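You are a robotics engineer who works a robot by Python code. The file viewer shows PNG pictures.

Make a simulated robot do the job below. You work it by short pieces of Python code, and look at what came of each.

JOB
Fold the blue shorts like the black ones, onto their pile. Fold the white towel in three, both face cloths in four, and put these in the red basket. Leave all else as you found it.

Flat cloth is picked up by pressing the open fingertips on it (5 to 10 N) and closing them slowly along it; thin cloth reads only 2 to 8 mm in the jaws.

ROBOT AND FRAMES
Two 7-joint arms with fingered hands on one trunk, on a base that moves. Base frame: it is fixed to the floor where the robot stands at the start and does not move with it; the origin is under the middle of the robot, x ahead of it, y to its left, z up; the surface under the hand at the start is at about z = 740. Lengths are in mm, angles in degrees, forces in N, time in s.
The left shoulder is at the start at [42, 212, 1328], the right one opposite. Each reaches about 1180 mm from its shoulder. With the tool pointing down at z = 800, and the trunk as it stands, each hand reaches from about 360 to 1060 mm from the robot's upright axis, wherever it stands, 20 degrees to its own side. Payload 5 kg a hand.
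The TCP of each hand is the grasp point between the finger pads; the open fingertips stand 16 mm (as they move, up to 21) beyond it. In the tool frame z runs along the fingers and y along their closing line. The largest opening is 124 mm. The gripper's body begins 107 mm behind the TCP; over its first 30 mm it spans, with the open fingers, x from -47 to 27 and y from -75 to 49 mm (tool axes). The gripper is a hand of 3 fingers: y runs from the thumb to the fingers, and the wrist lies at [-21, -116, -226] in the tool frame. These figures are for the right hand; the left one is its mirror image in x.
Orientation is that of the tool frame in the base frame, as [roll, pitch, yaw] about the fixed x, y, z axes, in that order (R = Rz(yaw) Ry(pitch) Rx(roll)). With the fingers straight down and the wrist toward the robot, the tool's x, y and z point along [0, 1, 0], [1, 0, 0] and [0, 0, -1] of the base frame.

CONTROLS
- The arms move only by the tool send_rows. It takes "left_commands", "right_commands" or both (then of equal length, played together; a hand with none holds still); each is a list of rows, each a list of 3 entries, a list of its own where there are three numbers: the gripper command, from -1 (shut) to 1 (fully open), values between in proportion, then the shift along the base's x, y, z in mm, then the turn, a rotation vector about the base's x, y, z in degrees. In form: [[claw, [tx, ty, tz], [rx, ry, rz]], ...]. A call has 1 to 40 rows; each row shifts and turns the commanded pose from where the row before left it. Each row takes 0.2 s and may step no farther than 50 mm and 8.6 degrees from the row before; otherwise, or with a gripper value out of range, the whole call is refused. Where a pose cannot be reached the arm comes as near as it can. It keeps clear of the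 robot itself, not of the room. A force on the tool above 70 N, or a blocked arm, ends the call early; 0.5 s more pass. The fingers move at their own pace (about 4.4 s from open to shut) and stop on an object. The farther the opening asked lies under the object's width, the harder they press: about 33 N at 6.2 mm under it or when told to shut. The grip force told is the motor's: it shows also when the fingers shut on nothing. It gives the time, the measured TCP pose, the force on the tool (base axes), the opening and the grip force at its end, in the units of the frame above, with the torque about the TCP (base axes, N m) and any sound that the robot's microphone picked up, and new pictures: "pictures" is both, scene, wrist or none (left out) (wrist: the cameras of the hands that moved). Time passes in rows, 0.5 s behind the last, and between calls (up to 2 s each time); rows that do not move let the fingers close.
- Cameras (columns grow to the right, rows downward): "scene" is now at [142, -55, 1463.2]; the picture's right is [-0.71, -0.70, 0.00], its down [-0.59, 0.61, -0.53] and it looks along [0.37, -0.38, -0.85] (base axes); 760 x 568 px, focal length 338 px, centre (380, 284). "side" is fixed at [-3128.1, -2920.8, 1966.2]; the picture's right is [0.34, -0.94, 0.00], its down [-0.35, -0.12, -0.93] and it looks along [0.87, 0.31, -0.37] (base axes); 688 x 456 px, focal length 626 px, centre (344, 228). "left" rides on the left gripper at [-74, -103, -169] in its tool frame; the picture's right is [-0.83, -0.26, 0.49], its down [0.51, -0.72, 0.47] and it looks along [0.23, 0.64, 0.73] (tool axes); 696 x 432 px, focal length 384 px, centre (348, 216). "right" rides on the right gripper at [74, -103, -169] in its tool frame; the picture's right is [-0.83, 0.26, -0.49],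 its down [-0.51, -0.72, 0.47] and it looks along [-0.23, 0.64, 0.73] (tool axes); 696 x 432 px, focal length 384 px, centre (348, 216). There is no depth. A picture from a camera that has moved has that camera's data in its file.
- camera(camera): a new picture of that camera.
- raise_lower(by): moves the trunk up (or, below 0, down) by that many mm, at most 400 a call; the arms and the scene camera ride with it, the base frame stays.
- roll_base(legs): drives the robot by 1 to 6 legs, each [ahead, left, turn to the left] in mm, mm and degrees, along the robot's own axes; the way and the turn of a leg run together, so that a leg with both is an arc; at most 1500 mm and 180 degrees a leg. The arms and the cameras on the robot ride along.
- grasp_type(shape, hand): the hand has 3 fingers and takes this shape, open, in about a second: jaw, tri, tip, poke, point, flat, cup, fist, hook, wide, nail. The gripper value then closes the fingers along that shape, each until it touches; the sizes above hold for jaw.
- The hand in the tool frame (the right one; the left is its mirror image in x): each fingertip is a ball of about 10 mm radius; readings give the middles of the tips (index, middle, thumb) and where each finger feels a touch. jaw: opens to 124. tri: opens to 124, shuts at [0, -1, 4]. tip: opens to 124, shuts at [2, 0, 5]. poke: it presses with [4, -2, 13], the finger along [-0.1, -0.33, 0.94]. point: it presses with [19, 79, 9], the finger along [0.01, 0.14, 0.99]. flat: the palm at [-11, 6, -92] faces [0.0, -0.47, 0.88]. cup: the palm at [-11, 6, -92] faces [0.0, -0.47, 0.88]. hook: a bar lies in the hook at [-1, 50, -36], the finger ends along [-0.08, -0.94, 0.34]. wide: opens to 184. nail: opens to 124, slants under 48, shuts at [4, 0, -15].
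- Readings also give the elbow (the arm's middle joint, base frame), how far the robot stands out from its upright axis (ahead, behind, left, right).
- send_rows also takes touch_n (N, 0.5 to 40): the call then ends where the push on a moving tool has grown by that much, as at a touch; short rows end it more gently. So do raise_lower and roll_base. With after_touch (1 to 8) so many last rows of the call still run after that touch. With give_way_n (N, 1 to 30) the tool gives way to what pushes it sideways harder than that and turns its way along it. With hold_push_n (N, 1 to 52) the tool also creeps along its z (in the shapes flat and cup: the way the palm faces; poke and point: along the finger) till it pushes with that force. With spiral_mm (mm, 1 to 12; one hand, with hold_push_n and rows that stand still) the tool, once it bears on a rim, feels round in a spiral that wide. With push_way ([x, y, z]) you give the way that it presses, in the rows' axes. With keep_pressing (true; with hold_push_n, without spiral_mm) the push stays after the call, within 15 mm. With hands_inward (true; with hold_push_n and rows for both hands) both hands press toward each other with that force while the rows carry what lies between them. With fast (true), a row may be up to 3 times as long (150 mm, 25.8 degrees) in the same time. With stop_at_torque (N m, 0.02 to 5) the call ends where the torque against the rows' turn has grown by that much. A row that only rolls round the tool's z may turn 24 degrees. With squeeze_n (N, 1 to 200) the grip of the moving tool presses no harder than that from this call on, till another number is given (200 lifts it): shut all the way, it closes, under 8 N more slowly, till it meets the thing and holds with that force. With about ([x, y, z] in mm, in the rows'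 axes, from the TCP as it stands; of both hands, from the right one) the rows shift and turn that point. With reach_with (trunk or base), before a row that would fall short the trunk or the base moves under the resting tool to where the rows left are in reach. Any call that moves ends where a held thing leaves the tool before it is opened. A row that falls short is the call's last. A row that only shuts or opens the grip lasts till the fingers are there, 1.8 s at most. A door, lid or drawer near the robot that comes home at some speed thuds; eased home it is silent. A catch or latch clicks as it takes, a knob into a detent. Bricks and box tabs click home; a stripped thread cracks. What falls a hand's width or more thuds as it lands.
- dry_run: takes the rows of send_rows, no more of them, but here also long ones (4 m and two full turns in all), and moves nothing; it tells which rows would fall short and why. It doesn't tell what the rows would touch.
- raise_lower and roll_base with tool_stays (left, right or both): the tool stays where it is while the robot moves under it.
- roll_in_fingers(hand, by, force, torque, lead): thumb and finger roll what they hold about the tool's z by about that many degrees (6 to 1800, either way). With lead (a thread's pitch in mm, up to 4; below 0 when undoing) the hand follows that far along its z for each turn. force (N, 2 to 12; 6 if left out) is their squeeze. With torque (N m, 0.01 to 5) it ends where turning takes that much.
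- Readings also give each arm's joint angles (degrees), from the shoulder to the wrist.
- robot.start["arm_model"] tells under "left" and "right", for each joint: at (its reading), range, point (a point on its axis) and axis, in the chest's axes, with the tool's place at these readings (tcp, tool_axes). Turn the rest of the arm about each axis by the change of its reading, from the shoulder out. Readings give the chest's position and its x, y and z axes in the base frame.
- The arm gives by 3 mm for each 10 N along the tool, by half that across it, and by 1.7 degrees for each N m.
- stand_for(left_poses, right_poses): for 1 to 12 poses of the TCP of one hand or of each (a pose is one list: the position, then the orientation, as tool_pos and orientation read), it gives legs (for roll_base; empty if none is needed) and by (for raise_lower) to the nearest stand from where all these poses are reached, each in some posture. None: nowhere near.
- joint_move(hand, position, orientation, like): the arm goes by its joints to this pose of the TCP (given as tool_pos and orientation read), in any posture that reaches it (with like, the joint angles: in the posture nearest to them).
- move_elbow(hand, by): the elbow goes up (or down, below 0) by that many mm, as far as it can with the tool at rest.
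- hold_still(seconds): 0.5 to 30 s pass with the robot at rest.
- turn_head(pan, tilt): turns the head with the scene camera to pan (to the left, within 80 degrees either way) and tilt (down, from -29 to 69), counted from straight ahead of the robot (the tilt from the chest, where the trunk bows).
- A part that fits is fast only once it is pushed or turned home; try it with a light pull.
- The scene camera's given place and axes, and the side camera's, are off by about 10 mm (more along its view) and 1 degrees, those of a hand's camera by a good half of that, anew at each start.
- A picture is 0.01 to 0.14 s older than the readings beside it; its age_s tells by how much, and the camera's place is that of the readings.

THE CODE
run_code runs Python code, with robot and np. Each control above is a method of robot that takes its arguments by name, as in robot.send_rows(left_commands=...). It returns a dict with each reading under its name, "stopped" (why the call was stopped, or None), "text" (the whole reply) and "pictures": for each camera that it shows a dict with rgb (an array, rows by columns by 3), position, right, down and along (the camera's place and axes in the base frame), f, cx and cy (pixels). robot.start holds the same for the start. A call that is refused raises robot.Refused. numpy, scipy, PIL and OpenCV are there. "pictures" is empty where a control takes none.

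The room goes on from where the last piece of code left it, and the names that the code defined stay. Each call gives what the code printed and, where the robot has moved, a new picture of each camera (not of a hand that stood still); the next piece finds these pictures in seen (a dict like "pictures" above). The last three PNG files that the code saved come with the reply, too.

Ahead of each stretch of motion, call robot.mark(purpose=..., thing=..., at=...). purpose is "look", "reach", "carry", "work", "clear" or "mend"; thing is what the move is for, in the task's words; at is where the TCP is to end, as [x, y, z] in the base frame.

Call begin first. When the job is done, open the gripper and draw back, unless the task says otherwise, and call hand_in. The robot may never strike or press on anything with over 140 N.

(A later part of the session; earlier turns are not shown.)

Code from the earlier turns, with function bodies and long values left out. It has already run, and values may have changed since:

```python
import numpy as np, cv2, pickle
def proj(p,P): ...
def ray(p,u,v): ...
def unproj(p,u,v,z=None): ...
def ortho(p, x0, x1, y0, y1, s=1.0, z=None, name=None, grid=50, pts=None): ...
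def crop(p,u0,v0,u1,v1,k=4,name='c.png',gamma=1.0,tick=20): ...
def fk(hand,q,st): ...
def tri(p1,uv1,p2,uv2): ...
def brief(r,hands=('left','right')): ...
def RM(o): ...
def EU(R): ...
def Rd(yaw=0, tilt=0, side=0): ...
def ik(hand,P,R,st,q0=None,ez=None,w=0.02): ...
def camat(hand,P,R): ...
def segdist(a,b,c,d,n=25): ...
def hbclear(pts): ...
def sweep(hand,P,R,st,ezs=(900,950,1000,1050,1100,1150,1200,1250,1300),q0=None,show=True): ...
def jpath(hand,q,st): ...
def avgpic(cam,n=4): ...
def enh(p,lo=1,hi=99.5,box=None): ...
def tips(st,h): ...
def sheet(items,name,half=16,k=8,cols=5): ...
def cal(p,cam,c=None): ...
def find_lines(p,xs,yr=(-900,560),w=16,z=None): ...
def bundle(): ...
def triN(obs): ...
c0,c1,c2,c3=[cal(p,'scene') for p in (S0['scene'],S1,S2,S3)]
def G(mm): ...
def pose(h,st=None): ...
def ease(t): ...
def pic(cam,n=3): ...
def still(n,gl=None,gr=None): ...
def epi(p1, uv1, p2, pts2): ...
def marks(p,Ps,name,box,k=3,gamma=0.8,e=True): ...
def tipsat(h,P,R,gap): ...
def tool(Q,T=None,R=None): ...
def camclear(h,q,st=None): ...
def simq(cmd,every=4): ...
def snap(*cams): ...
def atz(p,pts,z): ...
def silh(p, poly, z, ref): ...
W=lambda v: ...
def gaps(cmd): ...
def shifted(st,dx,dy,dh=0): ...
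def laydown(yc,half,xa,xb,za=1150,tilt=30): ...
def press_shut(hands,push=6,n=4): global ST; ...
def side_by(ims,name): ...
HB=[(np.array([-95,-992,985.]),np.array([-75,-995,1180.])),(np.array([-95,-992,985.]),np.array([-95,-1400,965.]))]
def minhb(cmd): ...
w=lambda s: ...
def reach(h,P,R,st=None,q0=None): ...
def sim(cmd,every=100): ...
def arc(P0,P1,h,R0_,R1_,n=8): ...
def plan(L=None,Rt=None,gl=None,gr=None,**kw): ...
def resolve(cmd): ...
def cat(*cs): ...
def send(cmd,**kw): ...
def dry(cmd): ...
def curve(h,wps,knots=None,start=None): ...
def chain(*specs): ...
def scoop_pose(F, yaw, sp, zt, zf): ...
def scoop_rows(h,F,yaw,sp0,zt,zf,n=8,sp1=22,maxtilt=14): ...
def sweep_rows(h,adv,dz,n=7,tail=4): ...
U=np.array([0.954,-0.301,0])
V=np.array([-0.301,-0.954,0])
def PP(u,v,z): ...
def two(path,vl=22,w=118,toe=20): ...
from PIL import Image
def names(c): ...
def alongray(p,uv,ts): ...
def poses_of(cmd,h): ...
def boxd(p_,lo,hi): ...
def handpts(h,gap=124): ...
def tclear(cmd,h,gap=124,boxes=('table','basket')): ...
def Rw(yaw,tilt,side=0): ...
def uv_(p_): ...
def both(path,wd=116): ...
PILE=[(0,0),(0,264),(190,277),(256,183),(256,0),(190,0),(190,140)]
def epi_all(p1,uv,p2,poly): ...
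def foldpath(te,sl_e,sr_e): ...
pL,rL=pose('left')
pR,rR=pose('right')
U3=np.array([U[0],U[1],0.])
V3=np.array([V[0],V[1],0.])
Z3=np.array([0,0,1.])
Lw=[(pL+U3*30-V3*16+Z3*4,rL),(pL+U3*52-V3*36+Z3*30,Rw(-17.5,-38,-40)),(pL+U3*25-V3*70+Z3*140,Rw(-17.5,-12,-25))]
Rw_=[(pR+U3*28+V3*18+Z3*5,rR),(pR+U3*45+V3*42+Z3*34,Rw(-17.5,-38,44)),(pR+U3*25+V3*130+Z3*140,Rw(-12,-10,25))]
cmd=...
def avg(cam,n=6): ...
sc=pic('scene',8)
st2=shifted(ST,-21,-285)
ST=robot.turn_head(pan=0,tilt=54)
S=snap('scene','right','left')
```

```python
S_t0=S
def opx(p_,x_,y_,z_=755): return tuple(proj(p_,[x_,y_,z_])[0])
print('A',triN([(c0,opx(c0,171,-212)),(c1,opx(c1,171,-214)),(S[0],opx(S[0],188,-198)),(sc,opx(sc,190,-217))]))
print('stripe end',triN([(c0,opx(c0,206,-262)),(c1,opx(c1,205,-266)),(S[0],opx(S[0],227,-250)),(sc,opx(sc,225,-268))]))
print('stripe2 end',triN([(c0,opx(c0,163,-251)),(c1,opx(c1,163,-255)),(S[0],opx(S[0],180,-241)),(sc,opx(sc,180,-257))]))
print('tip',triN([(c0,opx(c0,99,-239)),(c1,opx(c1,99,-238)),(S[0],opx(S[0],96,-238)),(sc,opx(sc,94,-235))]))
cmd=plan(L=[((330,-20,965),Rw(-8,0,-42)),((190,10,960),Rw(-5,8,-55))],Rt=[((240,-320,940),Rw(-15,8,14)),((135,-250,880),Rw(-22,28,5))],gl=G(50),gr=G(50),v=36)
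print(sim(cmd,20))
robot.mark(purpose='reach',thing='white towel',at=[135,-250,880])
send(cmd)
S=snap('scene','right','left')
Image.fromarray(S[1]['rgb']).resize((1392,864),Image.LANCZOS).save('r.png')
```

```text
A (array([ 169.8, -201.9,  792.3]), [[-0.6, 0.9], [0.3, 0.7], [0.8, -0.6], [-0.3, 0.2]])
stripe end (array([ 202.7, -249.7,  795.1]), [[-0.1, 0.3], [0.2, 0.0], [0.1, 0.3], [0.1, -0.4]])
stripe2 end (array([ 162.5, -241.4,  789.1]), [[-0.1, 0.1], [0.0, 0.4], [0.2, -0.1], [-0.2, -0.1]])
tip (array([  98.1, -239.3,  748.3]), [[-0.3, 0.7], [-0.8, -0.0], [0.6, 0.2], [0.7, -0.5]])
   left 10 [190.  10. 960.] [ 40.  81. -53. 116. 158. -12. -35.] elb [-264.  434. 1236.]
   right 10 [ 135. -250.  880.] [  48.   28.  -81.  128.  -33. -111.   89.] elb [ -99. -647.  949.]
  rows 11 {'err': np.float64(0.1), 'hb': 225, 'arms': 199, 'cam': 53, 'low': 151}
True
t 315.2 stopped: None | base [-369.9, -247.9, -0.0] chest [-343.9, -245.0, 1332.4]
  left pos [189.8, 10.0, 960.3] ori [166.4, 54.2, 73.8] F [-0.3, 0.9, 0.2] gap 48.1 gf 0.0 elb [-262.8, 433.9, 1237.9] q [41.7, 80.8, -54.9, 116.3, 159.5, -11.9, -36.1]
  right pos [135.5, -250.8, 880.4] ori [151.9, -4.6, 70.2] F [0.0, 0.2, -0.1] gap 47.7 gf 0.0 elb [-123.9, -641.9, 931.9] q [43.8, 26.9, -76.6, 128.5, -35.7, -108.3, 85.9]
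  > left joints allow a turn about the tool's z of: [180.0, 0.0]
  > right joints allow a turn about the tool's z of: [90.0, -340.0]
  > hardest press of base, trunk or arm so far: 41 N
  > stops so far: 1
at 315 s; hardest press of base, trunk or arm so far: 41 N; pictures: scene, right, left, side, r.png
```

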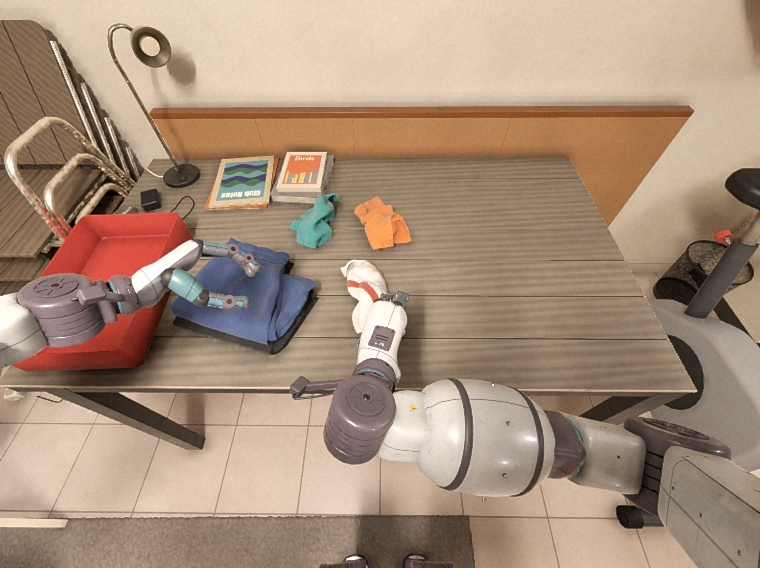

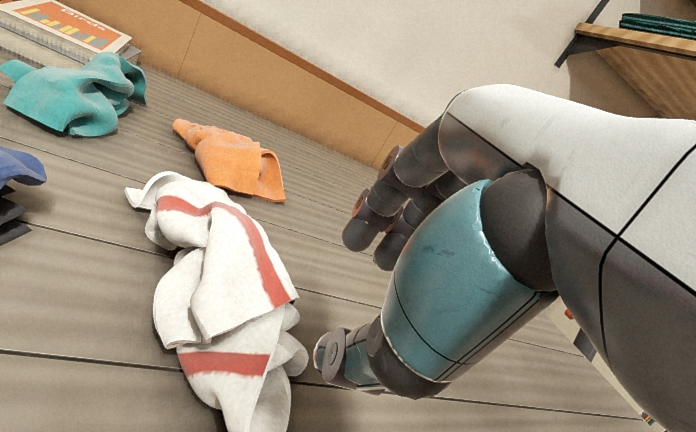

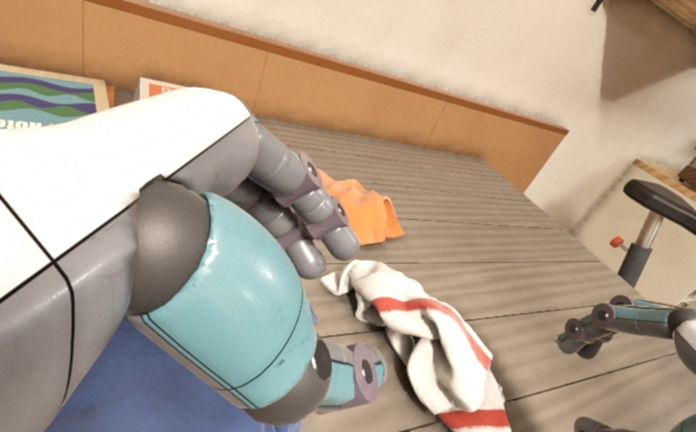

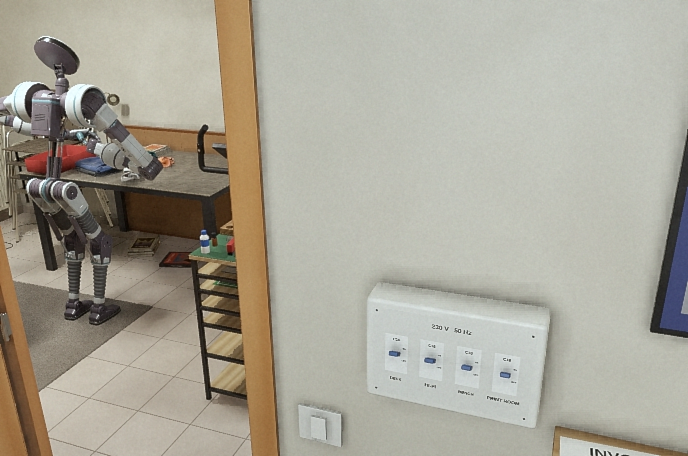

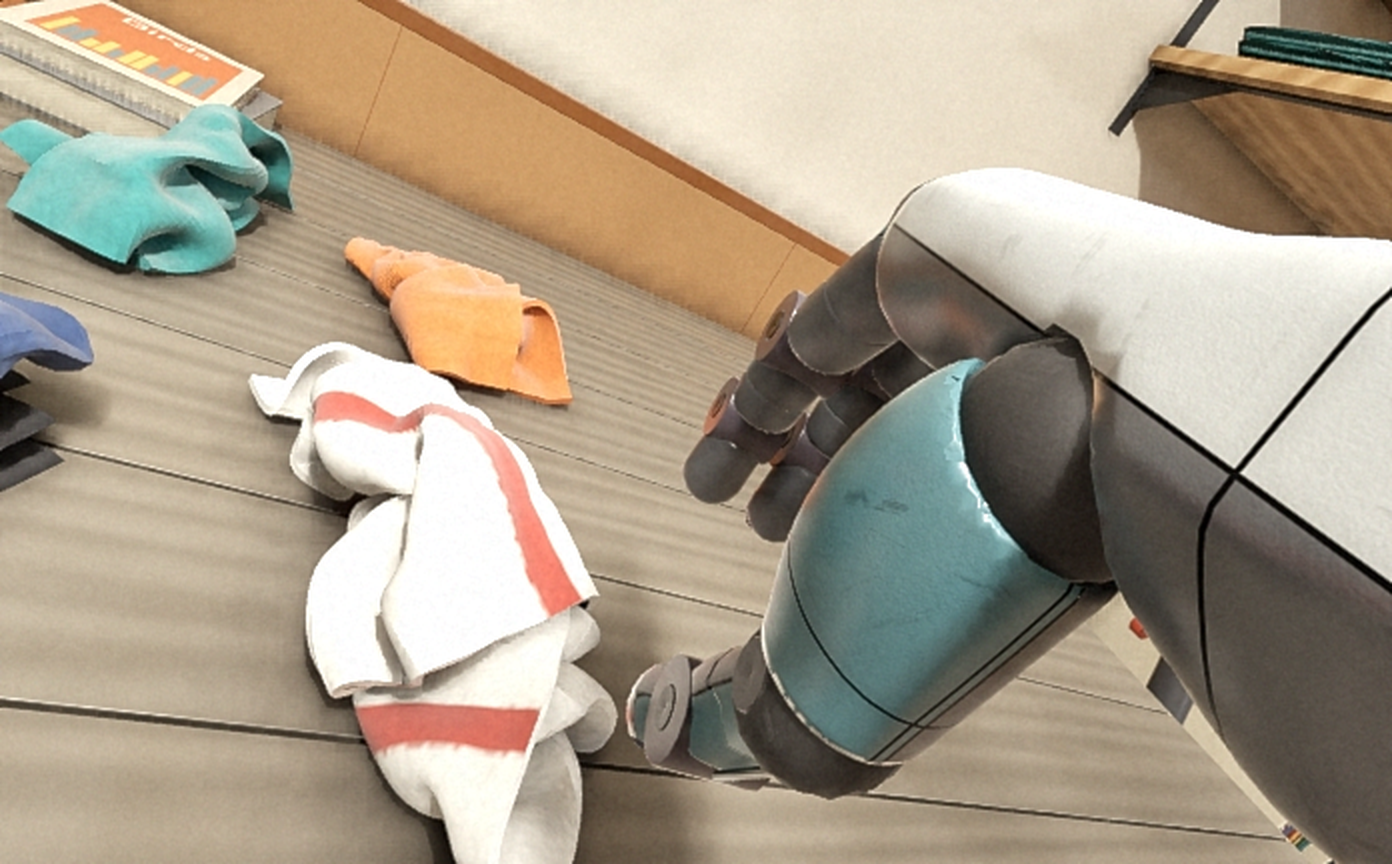

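```python
rr=pic('right',8)
def crop2(p_,u0,v0,u1,v1,k,name,lo=90,hi=255,tick=20):
    q=dict(p_); a=np.asarray(p_['rgb']).astype(float); q['rgb']=(np.clip((a-lo)/(hi-lo),0,1)**1.6*255).astype(np.uint8)
    return crop(q,u0,v0,u1,v1,k=k,name=name,tick=tick)
crop2(rr,110,160,330,432,4,'r.png',lo=40)
crop2(S_t0[1],60,280,260,432,5,'r2.png',lo=40)
crop2(pic('left',8),310,250,530,432,5,'l.png',lo=40)
```

```text
at 315 s; hardest press of base, trunk or arm so far: 41 N; pictures: r.png, r2.png, l.png
```

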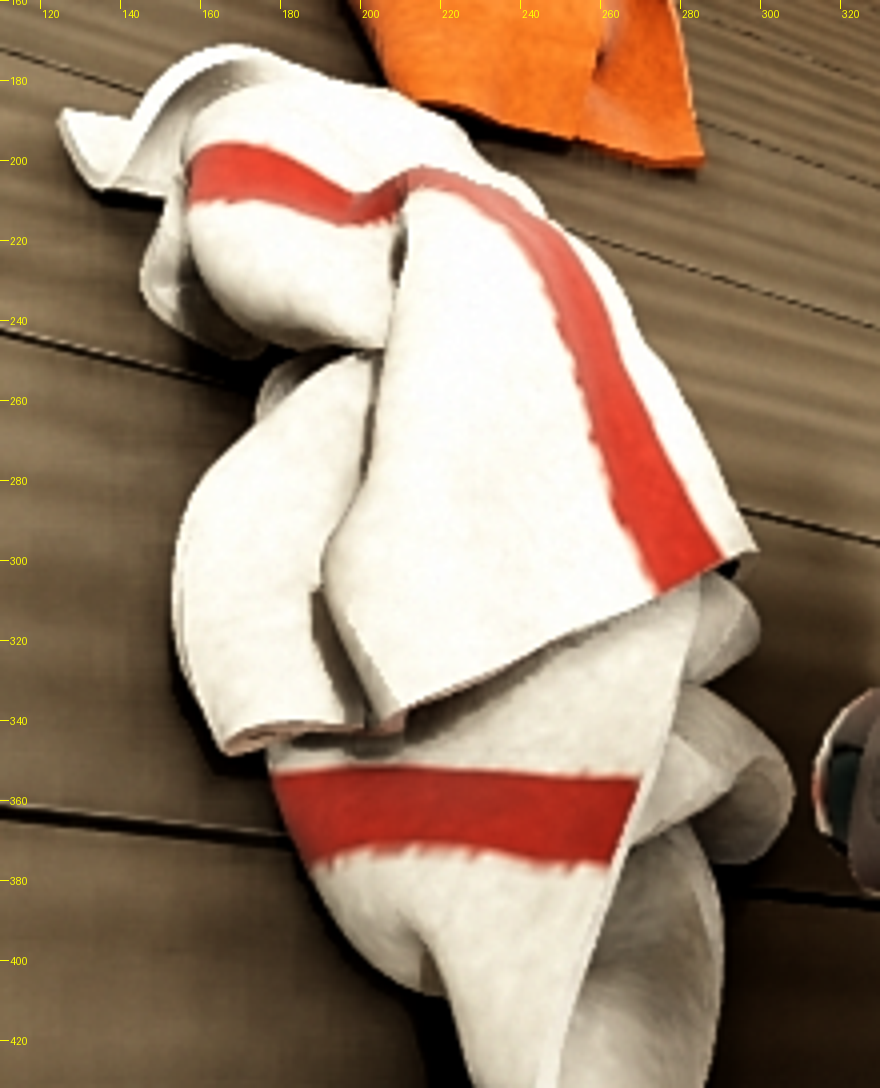

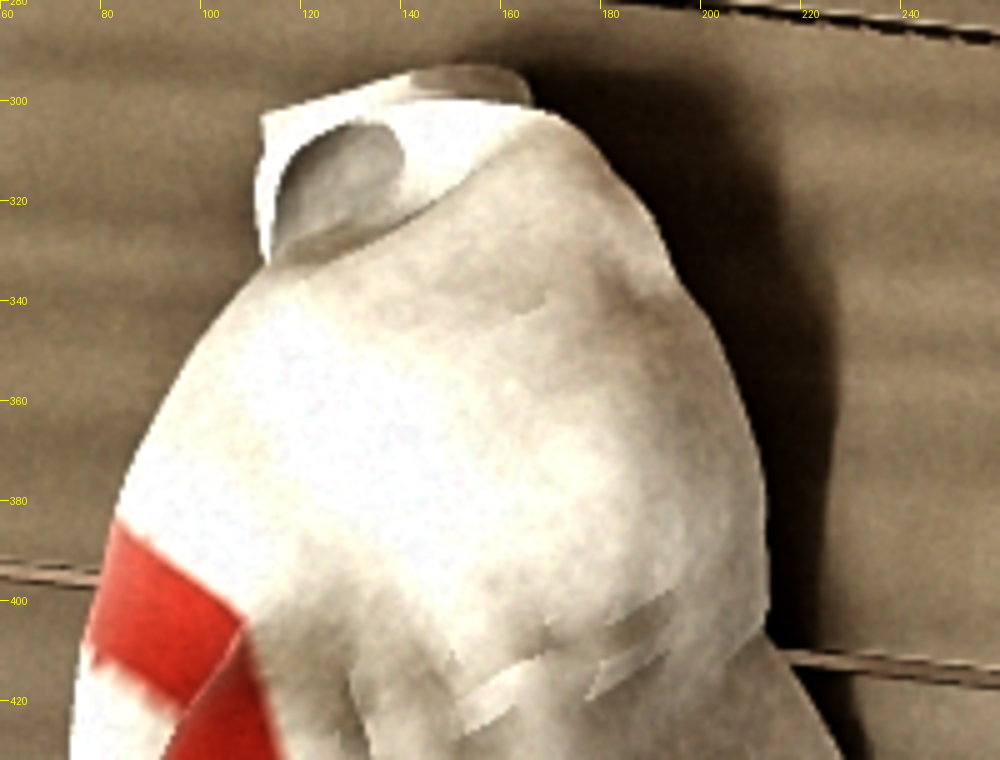

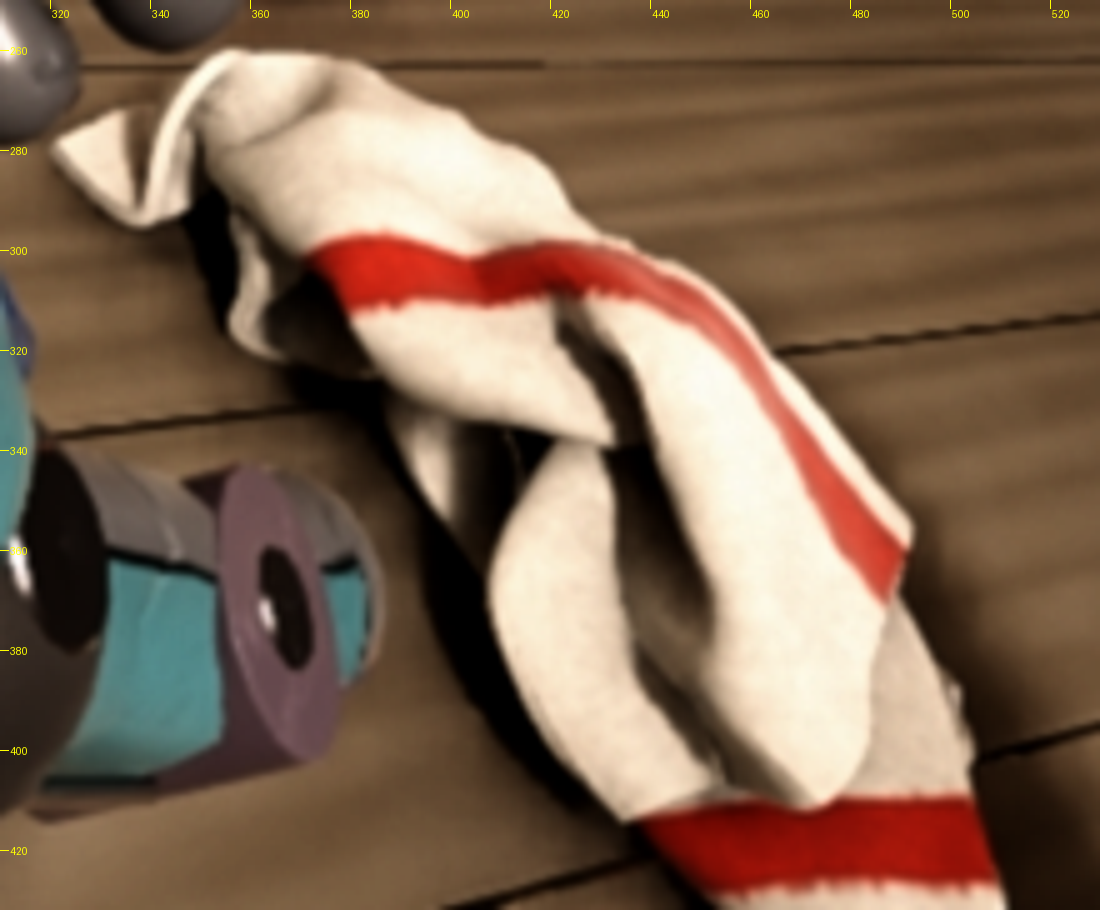

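```python
crop2(S_t0[2],420,310,540,420,8,'l.png',lo=40,tick=10)
print('B',triN([(S[1],(125,188)),(S[2],(321,279)),(S_t0[2],(437,371.5)),(S_t0[1],(112,303))]))
print('bend',triN([(S[1],(134,207)),(S[2],(338,295)),(S_t0[2],(475,394))]))
print('arc top',triN([(S[1],(165,172)),(S[2],(356,260)),(S_t0[2],(500,330))]))
print('far',np.round(unproj(S_t0[2],460,334,745)),np.round(unproj(S_t0[1],160,293,745)))
print('D',triN([(c0,opx(c0,260,-291)),(c1,opx(c1,260,-290)),(S_t0[0],opx(S_t0[0],254,-295))]))
crop2(S_t0[0],330,250,420,380,7,'c.png',lo=40,tick=10)
```

```text
B (array([ 393.9, -132.3,  749.8]), [[0.5, -1.8], [-0.7, -0.6], [-0.3, 2.5], [3.2, 1.0]])
bend (array([ 361. , -147.4,  750.5]), [[3.0, -0.4], [0.8, 0.7], [-3.2, 1.7]])
arc top (array([ 390.6, -176.3,  787.8]), [[16.8, -0.2], [2.4, -0.4], [-16.2, 13.4]])
far [ 410. -178.  745.] [ 411. -171.  745.]
D (array([ 261.9, -295.7,  742. ]), [[0.1, -0.1], [-0.1, -0.1], [-0.1, 0.1]])
at 315 s; hardest press of base, trunk or arm so far: 41 N; pictures: l.png, c.png
```

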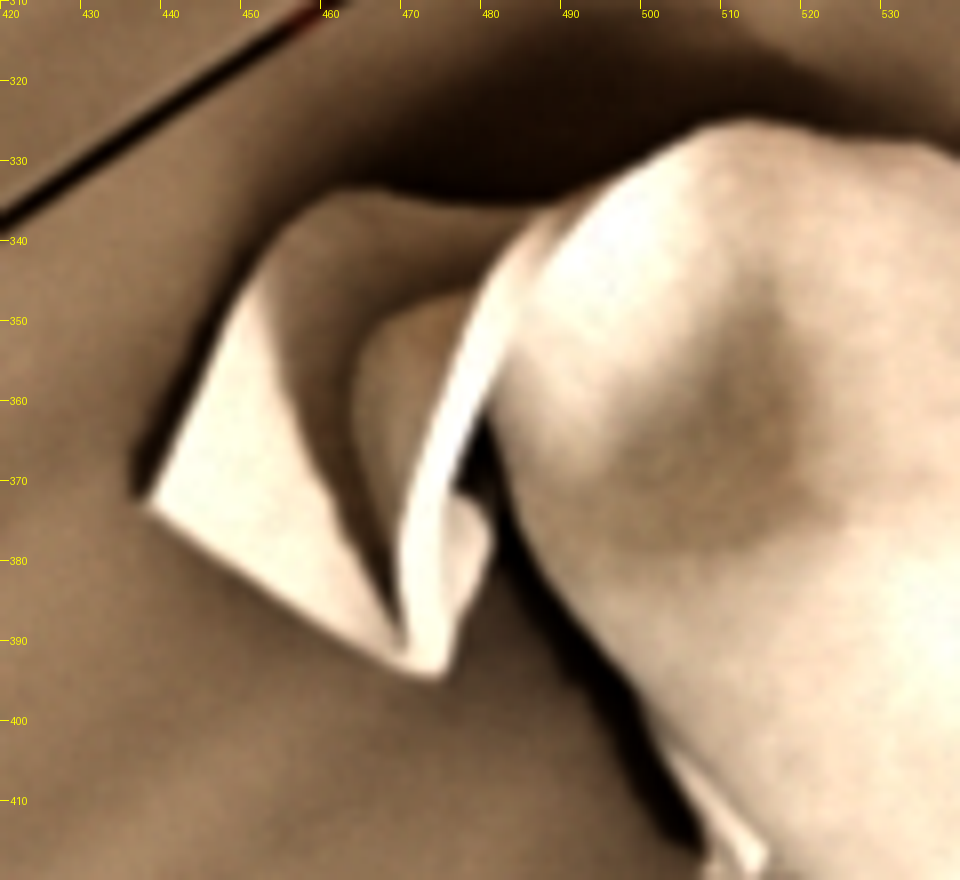

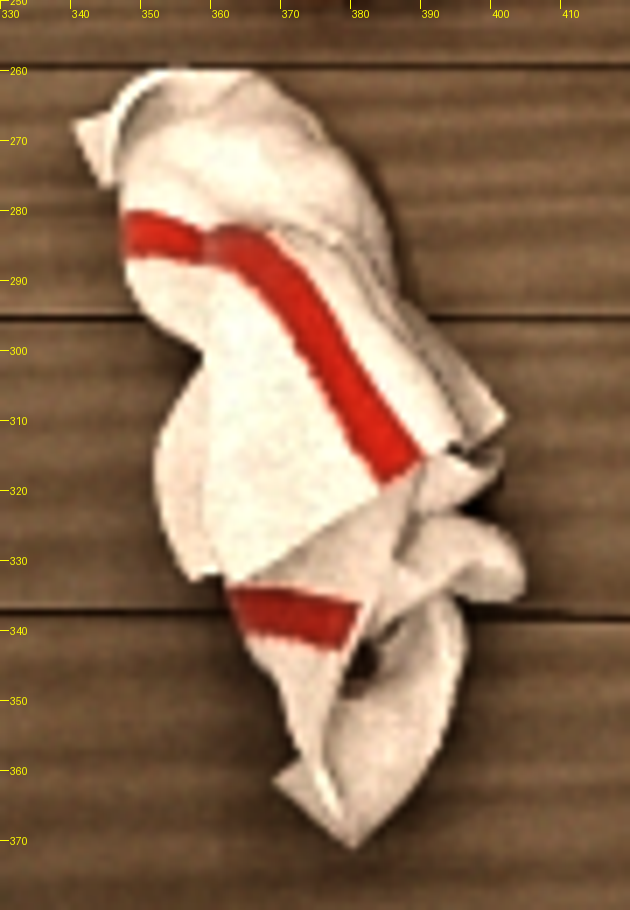

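```python
Bc=np.array([394,-132.,0]); 
for yw in (45,60):
    d_=np.array([np.cos(np.radians(yw)),np.sin(np.radians(yw)),0])
    th=np.array([380,-166,0.]); tcp=th+d_*25; 
    print(yw,tcp, th+d_*50)
    cmd=plan(L=[((320,-50,930),Rw(yw*0.5,4,-28)),((405,-115,830),Rw(yw,0,-5)),(tcp+[7,18,775],Rw(yw,0,0))],Rt=[((150,-400,930),Rw(-8,18,35)),((170,-470,960),Rw(0,10,55))],v=34)
    print(sim(cmd,5))
```

```text
45 [ 397.67766953 -148.32233047    0.        ] [ 415.35533906 -130.64466094    0.        ]
   left 4 [254. -15. 953.] [ 124.   69. -143.  121.  163.   18.  -24.] elb [-131.  405. 1354.]
   right 4 [ 139. -311.  899.] [ 42.  44. -71. 138. -24. -89.  95.] elb [-161. -763.  996.]
   left 9 [343. -33. 860.] [ 116.   47. -146.  111.  163.   44.   -8.] elb [  16.  304. 1346.]
   right 9 [ 150. -401.  930.] [ 41.  72. -63. 137. -14. -42. 115.] elb [-239. -901. 1166.]
   left 14 [389. -37. 723.] [ 104.   35. -146.   91.  163.   38.    3.] elb [  76.  225. 1269.]
   right 14 [ 168. -464.  957.] [ 29.  80. -46. 125. -18.  -3. 137.] elb [-279. -923. 1224.]
   left 16 [392. -40. 704.] [ 102.   33. -146.   88.  163.   37.    4.] elb [  81.  214. 1257.]
   right 16 [ 170. -470.  960.] [ 26.  79. -42. 123. -17.   1. 137.] elb [-282. -923. 1221.]
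  rows 17 {'err': np.float64(115.6), 'hb': 180, 'arms': 204, 'cam': 4, 'low': 79}
False
60 [ 392.5        -144.34936491    0.        ] [ 405.         -122.69872981    0.        ]
   left 4 [254. -15. 953.] [ 126.   68. -146.  122.  163.   23.  -20.] elb [-125.  401. 1362.]
   right 4 [ 139. -311.  899.] [ 42.  44. -71. 138. -24. -89.  95.] elb [-161. -763.  996.]
   left 9 [327. -21. 857.] [ 114.   48. -146.  113.  163.   52.   -3.] elb [   9.  311. 1334.]
   right 9 [ 150. -401.  930.] [ 41.  72. -63. 137. -14. -42. 115.] elb [-239. -901. 1166.]
   left 14 [377. -18. 714.] [ 102.   37. -146.   91.  163.   39.   14.] elb [  66.  238. 1260.]
   right 14 [ 168. -464.  957.] [ 29.  80. -46. 125. -18.  -3. 137.] elb [-279. -923. 1224.]
   left 16 [381. -22. 691.] [ 101.   35. -146.   88.  163.   36.   16.] elb [  72.  225. 1247.]
   right 16 [ 170. -470.  960.] [ 26.  79. -42. 123. -17.   1. 137.] elb [-282. -923. 1221.]
  rows 17 {'err': np.float64(135.8), 'hb': 180, 'arms': 204, 'cam': 4, 'low': 64}
False
at 315 s; hardest press of base, trunk or arm so far: 41 N; pictures: none, as the robot has not moved
```

```python
import io,contextlib
def sols(h,P,R,st=None,n=24,seed=0,show=6):
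    rng=np.random.default_rng(seed); rg=np.array(robot.start['arm_model'][h]['range']); out=[]
    for i in range(n):
        q0=rg[:,0]+rng.random(7)*(rg[:,1]-rg[:,0]); q0[:4]=np.array([50,40,-55,100])+rng.normal(size=4)*[25,15,25,10]; q0=np.clip(q0,rg[:,0]+2,rg[:,1]-2)
        b=io.StringIO()
        with contextlib.redirect_stdout(b): q=reach(h,np.array(P,float),R,st,q0)
        t=b.getvalue().strip(); e=float(t.split('err')[1].split()[0])
        if e<1.5: out.append((-np.min(np.minimum(q-rg[:,0],rg[:,1]-q)),t))
    for m,t in sorted(out)[:show]: print(round(-m),t)
print(robot.start['arm_model']['left']['range'])
for yw in (30,60): print(yw); sols('left',(398,-148,760),Rw(yw,0,0))
print('right -68'); sols('right',(392,-140,760),Rw(-75,0,0))
print('right -105'); sols('right',(392,-140,760),Rw(-105,0,0))
```

```text
[[-66.0, 170.0], [-23.0, 147.0], [-147.0, 147.0], [2.0, 144.0], [-164.0, 164.0], [-115.0, 115.0], [-172.0, 172.0]]
30
41 left [ 398. -148.  760.] [  89.   28. -105.   87.   34.  -74.  109.] err 0.0 0.0 elb [  87.  160. 1174.] wr [ 287. -187.  986.] cam 25 hb 890
39 left [ 398. -148.  760.] [  86.   29. -101.   87.   32.  -76.  106.] err 0.0 0.0 elb [  79.  164. 1157.] wr [ 287. -187.  986.] cam 27 hb 890
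35 left [ 398. -148.  760.] [ 76.  29. -87.  87.  25. -80.  98.] err 0.0 0.0 elb [  49.  168. 1102.] wr [ 287. -187.  986.] cam 36 hb 890
35 left [ 398. -148.  760.] [ 76.  29. -87.  87.  25. -80.  98.] err 0.0 0.0 elb [  49.  168. 1102.] wr [ 287. -187.  986.] cam 36 hb 890
34 left [ 398. -148.  760.] [ 74.  29. -83.  87.  23. -81.  96.] err 0.0 0.0 elb [  39.  166. 1085.] wr [ 287. -187.  986.] cam 39 hb 890
31 left [ 398. -148.  760.] [ 64.  27. -69.  87.  15. -84.  87.] err 0.0 0.0 elb [   6.  152. 1032.] wr [ 287. -187.  986.] cam 51 hb 890
60
30 left [ 398. -148.  760.] [  94.   19. -113.   78. -129.   85.  -47.] err 0.0 0.0 elb [ 122.   92. 1203.] wr [ 322. -238.  986.] cam 66 hb 861
29 left [ 398. -148.  760.] [  97.   18. -118.   78. -125.   82.  -45.] err 0.0 0.0 elb [ 129.   83. 1223.] wr [ 322. -238.  986.] cam 65 hb 861
24 left [ 398. -148.  760.] [  85.   21.  -99.   78. -139.   91.  -53.] err 0.0 0.0 elb [  98.  108. 1148.] wr [ 322. -238.  986.] cam 67 hb 861
23 left [ 398. -148.  760.] [ 85.  22. -98.  78.  41. -92. 127.] err 0.0 0.0 elb [  96.  109. 1145.] wr [ 322. -238.  986.] cam 67 hb 861
22 left [ 398. -148.  760.] [ 83.  22. -95.  78.  38. -93. 125.] err 0.0 0.0 elb [  90.  110. 1133.] wr [ 322. -238.  986.] cam 67 hb 861
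21 left [ 398. -148.  760.] [ 81.  22. -92.  78.  36. -94. 124.] err 0.0 0.0 elb [  84.  111. 1120.] wr [ 322. -238.  986.] cam 68 hb 861
right -68
17 right [ 392. -140.  760.] [  85.   -5. -100.   52.   52.  -98.  139.] err 0.0 0.0 elb [ 111. -378. 1141.] wr [341. -34. 985.] cam 85 hb 579
17 right [ 392. -140.  760.] [  89.   -6. -107.   52. -121.   95.  -39.] err 0.0 0.0 elb [ 118. -373. 1163.] wr [341. -34. 985.] cam 84 hb 582
16 right [ 392. -140.  760.] [  84.   -5.  -97.   52. -132.   99.  -42.] err 0.0 0.0 elb [ 106. -380. 1131.] wr [341. -34. 985.] cam 85 hb 578
15 right [ 392. -140.  760.] [  94.   -8. -118.   52. -109.   90.  -37.] err 0.0 0.0 elb [ 126. -359. 1196.] wr [341. -34. 985.] cam 81 hb 589
13 right [ 392. -140.  760.] [  81.   -5.  -91.   52.   42. -102.  135.] err 0.0 0.0 elb [  98. -381. 1113.] wr [341. -34. 985.] cam 85 hb 577
12 right [ 392. -140.  760.] [  79.   -5.  -87.   52. -142.  103.  -46.] err 0.0 0.0 elb [  92. -381. 1102.] wr [341. -34. 985.] cam 86 hb 577
right -105
7 right [ 392. -140.  760.] [  82.  -16.  -88.   26. -128.  104.  -30.] err 0.0 0.0 elb [  82. -292. 1133.] wr [401. -23. 985.] cam 98 hb 605
7 right [ 392. -140.  760.] [  83.  -16.  -94.   26. -122.  103.  -29.] err 0.0 0.0 elb [  85. -292. 1139.] wr [401. -23. 985.] cam 98 hb 605
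7 right [ 392. -140.  760.] [  81.  -16.  -83.   26.   47. -105.  149.] err 0.0 0.0 elb [  79. -292. 1126.] wr [401. -23. 985.] cam 99 hb 605
7 right [ 392. -140.  760.] [  81.  -16.  -82.   26.   46. -106.  149.] err 0.0 0.0 elb [  78. -292. 1125.] wr [401. -23. 985.] cam 99 hb 605
7 right [ 392. -140.  760.] [  85.  -16.  -99.   26.   64. -102.  152.] err 0.0 0.0 elb [  88. -292. 1146.] wr [401. -23. 985.] cam 98 hb 605
7 right [ 392. -140.  760.] [  80.  -16.  -80.   26.   43. -106.  149.] err 0.0 0.0 elb [  77. -291. 1123.] wr [401. -23. 985.] cam 99 hb 605
at 315 s; hardest press of base, trunk or arm so far: 41 N; pictures: none, as the robot has not moved
```

```python
yw=56; d_=np.array([np.cos(np.radians(yw)),np.sin(np.radians(yw)),0])
th=np.array([380,-166,0.]); tcpB=th+d_*25
preB=tcpB+np.array([9,24,785.])
cmd=plan(L=[((260,-10,950),Rw(-4,-4,-35)),((350,-60,900),Rw(16,-3,-12)),((400,-112,835),Rw(45,0,-2)),(preB,Rw(yw,0,0))],gl=G(30),v=34)
print(sim(cmd,2))
```

```text
left 1 [200.   8. 960.] [ 57.  81. -69. 117. 143. -10. -18.] elb [-246.  434. 1251.]
   left 3 [232.  -0. 956.] [ 74.  78. -81. 116.  88. -18.  38.] elb [-207.  426. 1254.]
   left 5 [277. -17. 945.] [ 77.  70. -79. 115.  63. -37.  63.] elb [-148.  403. 1231.]
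   left 7 [326. -43. 918.] [ 78.  59. -78. 112.  45. -55.  80.] elb [ -81.  360. 1198.]
   left 9 [362. -70. 890.] [ 80.  49. -80. 107.  35. -71.  90.] elb [ -19.  302. 1170.]
   left 11 [390. -98. 861.] [ 80.  38. -81.  99.  31. -84. 101.] elb [  29.  235. 1145.]
   left 13 [ 401. -115.  823.] [ 78.  30. -82.  90.  29. -94. 109.] elb [  55.  175. 1119.]
   left 15 [ 403. -121.  789.] [ 77.  26. -82.  83.  29. -96. 114.] elb [  59.  146. 1101.]
   left 16 [ 403. -121.  785.] [ 76.  26. -82.  83.  29. -96. 114.] elb [  60.  142. 1099.]
  rows 17 {'err': np.float64(0.1), 'hb': 355, 'arms': 106, 'cam': 30, 'low': 135}
True
at 315 s; hardest press of base, trunk or arm so far: 41 N; pictures: none, as the robot has not moved
```

```python
cmd=plan(L=[((260,-10,950),Rw(-4,-4,-35)),((350,-60,900),Rw(16,-3,-12)),((400,-112,835),Rw(45,0,-2)),(preB,Rw(yw,0,0))],Rt=[((150,-345,890),Rw(-8,24,25))],gl=G(30),v=34)
if sim(cmd,20):
    robot.mark(purpose='reach',thing='white towel',at=[float(tcpB[0]),float(tcpB[1]),756])
    send(cmd)
    S=snap('scene','right','left')
    crop2(S[2],250,170,520,400,4,'l.png',lo=30,tick=20)
    crop2(S[1],100,130,400,400,3,'r.png',lo=30,tick=20)
```

```text
left 16 [ 403. -121.  785.] [ 76.  26. -82.  83.  29. -96. 114.] elb [  60.  142. 1099.]
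   right 16 [ 150. -345.  890.] [ 43.  58. -71. 136. -23. -61. 105.] elb [-197. -847. 1078.]
  rows 17 {'err': np.float64(0.1), 'hb': 184, 'arms': 156, 'cam': 2, 'low': 135}
t 319.4 stopped: None | base [-369.9, -247.8, -0.0] chest [-344.1, -244.7, 1332.4]
  left pos [404.0, -121.1, 784.9] ori [179.6, 0.2, 145.9] F [0.1, -0.3, -0.1] gap 30.0 gf 0.1 elb [72.1, 142.8, 1123.0] q [80.4, 25.9, -88.3, 82.6, 33.1, -94.0, 117.8]
  right pos [148.7, -344.4, 890.4] ori [154.1, -22.4, 92.7] F [-0.3, 0.4, 0.0] gap 47.7 gf 0.1 elb [-211.0, -842.0, 1064.0] q [38.3, 57.4, -65.7, 136.3, -21.9, -60.3, 101.8]
  > left joints allow a turn about the tool's z of: [100.0, -80.0]
  > right joints allow a turn about the tool's z of: [80.0, -310.0]
  > hardest press of base, trunk or arm so far: 41 N
  > stops so far: 1
at 319 s; hardest press of base, trunk or arm so far: 41 N; pictures: scene, right, left, side, l.png, r.png
```

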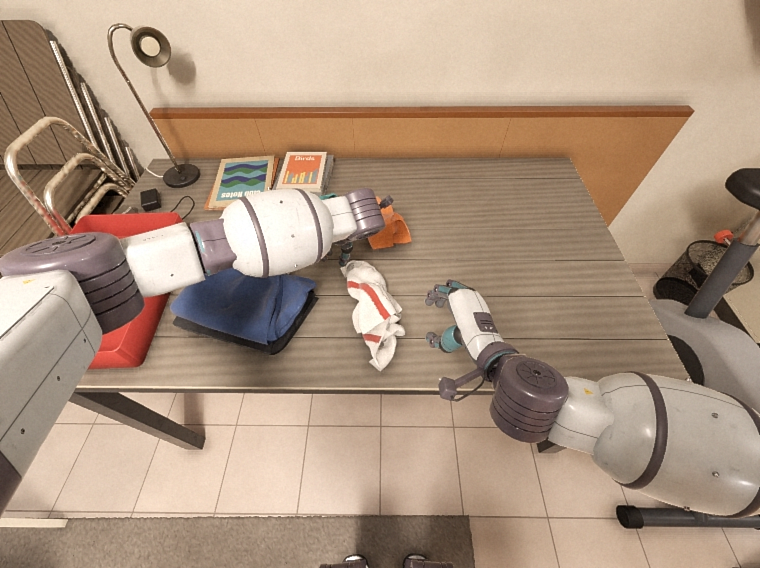

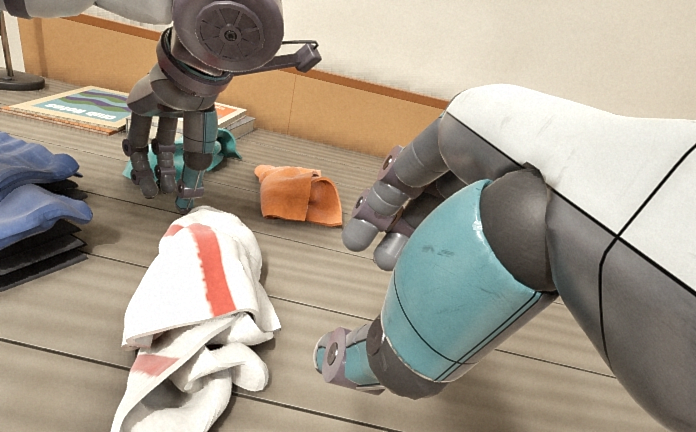

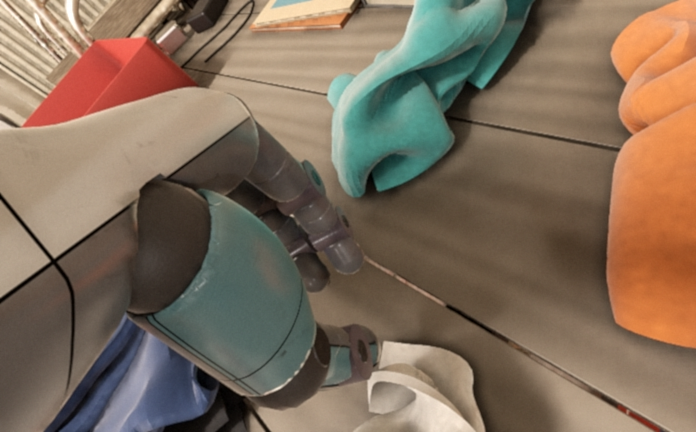

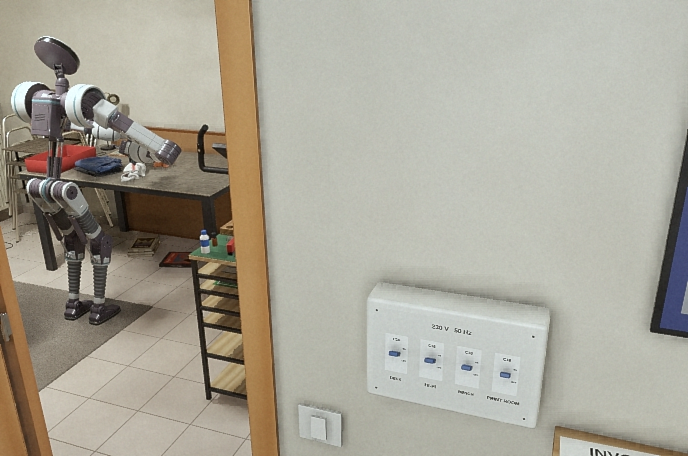

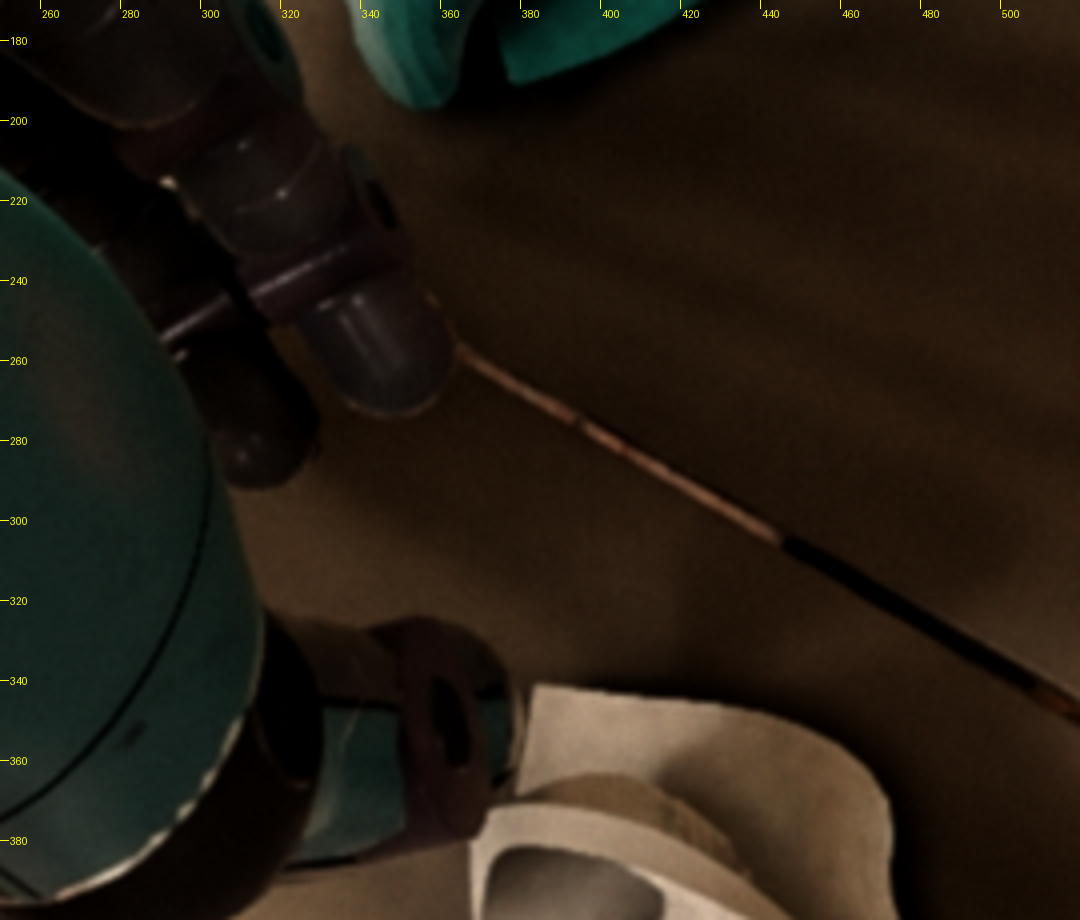

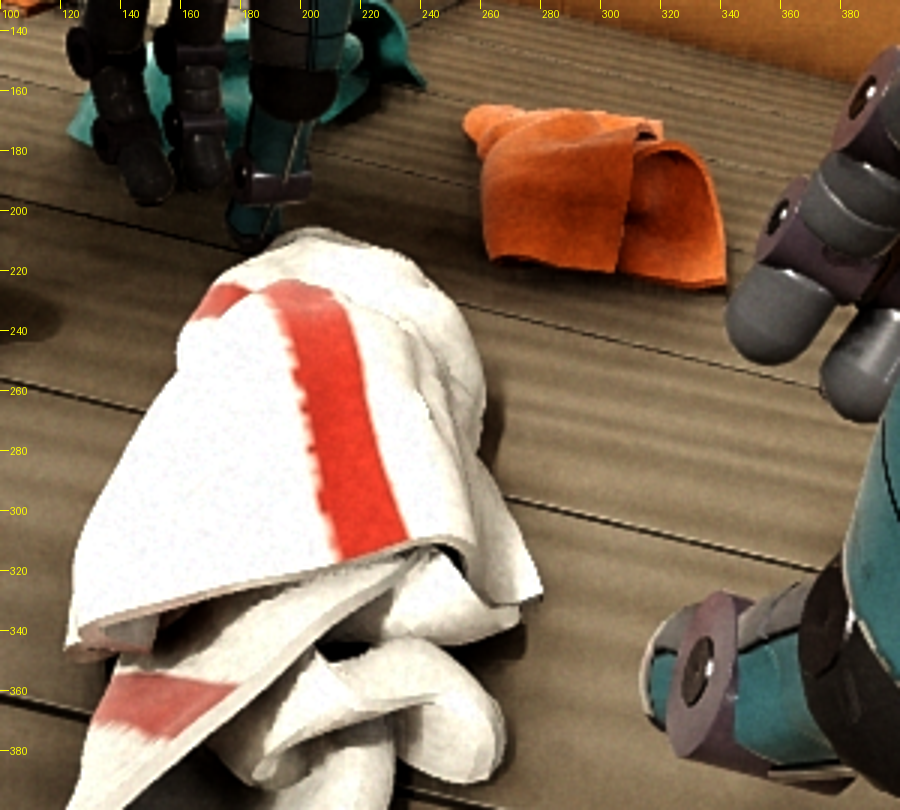

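```python
print([np.round(unproj(S[2],u_,v_,z_),1).tolist() for u_,v_,z_ in [(383.5,341.5,749),(383.5,341.5,744),(440,347,745),(472,372,743),(372,372,775),(400,372,785)]])
print(triN([(S[2],(383.5,341.5)),(S_t0[2],(437,371.5))]))
print(tips(ST,'left'))
```

```text
[[395.5, -136.6, 749.0], [395.2, -133.9, 744.0], [410.3, -164.8, 745.0], [408.5, -184.6, 743.0], [381.6, -153.9, 775.0], [390.6, -170.7, 785.0]]
(array([ 395.4, -134.9,  745.9]), [[0.1, -0.1], [0.1, 0.0]])
[[ 424.72912431 -105.1412101   779.80191899]
 [ 405.3473383   -92.38441039  780.11882933]
 [ 389.43923563 -142.62098655  782.51855535]]
at 319 s; hardest press of base, trunk or arm so far: 41 N; pictures: none, as the robot has not moved
```

```python
Rq=Rw(56,0,0)
cmd=plan(L=[((407,-114,770),Rq),((404,-123,763),Rq),((395.5,-148.5,761),Rq)],v=11)
robot.mark(purpose='reach',thing='white towel',at=[395,-148,755])
send(cmd)
S=snap('left'); crop2(S[0],280,200,520,432,4,'l0.png',lo=0,hi=200)
press_shut(['left'],6)
S=snap('scene','right','left'); crop2(S[2],280,200,520,432,4,'l.png',lo=0,hi=200)
```

```text
t 321.2 stopped: None | base [-369.9, -247.9, -0.0] chest [-344.2, -244.9, 1332.8]
  left pos [394.3, -147.9, 760.8] ori [-179.7, 0.0, 145.9] F [0.3, 0.2, 0.3] gap 30.0 gf 0.0 elb [73.0, 121.0, 1107.8] q [78.7, 23.2, -88.7, 80.5, 32.4, -93.5, 119.1]
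  > left joints allow a turn about the tool's z of: [100.0, -80.0]
  > hardest press of base, trunk or arm so far: 41 N
  > stops so far: 1
t 325.0 stopped: None | base [-369.9, -247.9, -0.0] chest [-344.8, -245.1, 1332.9]
  left pos [394.8, -148.8, 756.3] ori [-179.6, 0.0, 145.9] F [-1.2, 0.5, 6.2] gap 0.0 gf 32.8 elb [71.8, 118.9, 1104.9] q [78.4, 22.9, -88.6, 79.8, 32.2, -93.1, 119.0]
  > left joints allow a turn about the tool's z of: [100.0, -80.0]
  > hardest press of base, trunk or arm so far: 41 N
  > stops so far: 1
  tips [[-9.2, 1.8, 4.6], [11.8, 0.8, 3.9], [0.9, -7.1, 3.4]]
at 325 s; hardest press of base, trunk or arm so far: 41 N; pictures: scene, left, side, l0.png, l.png
```

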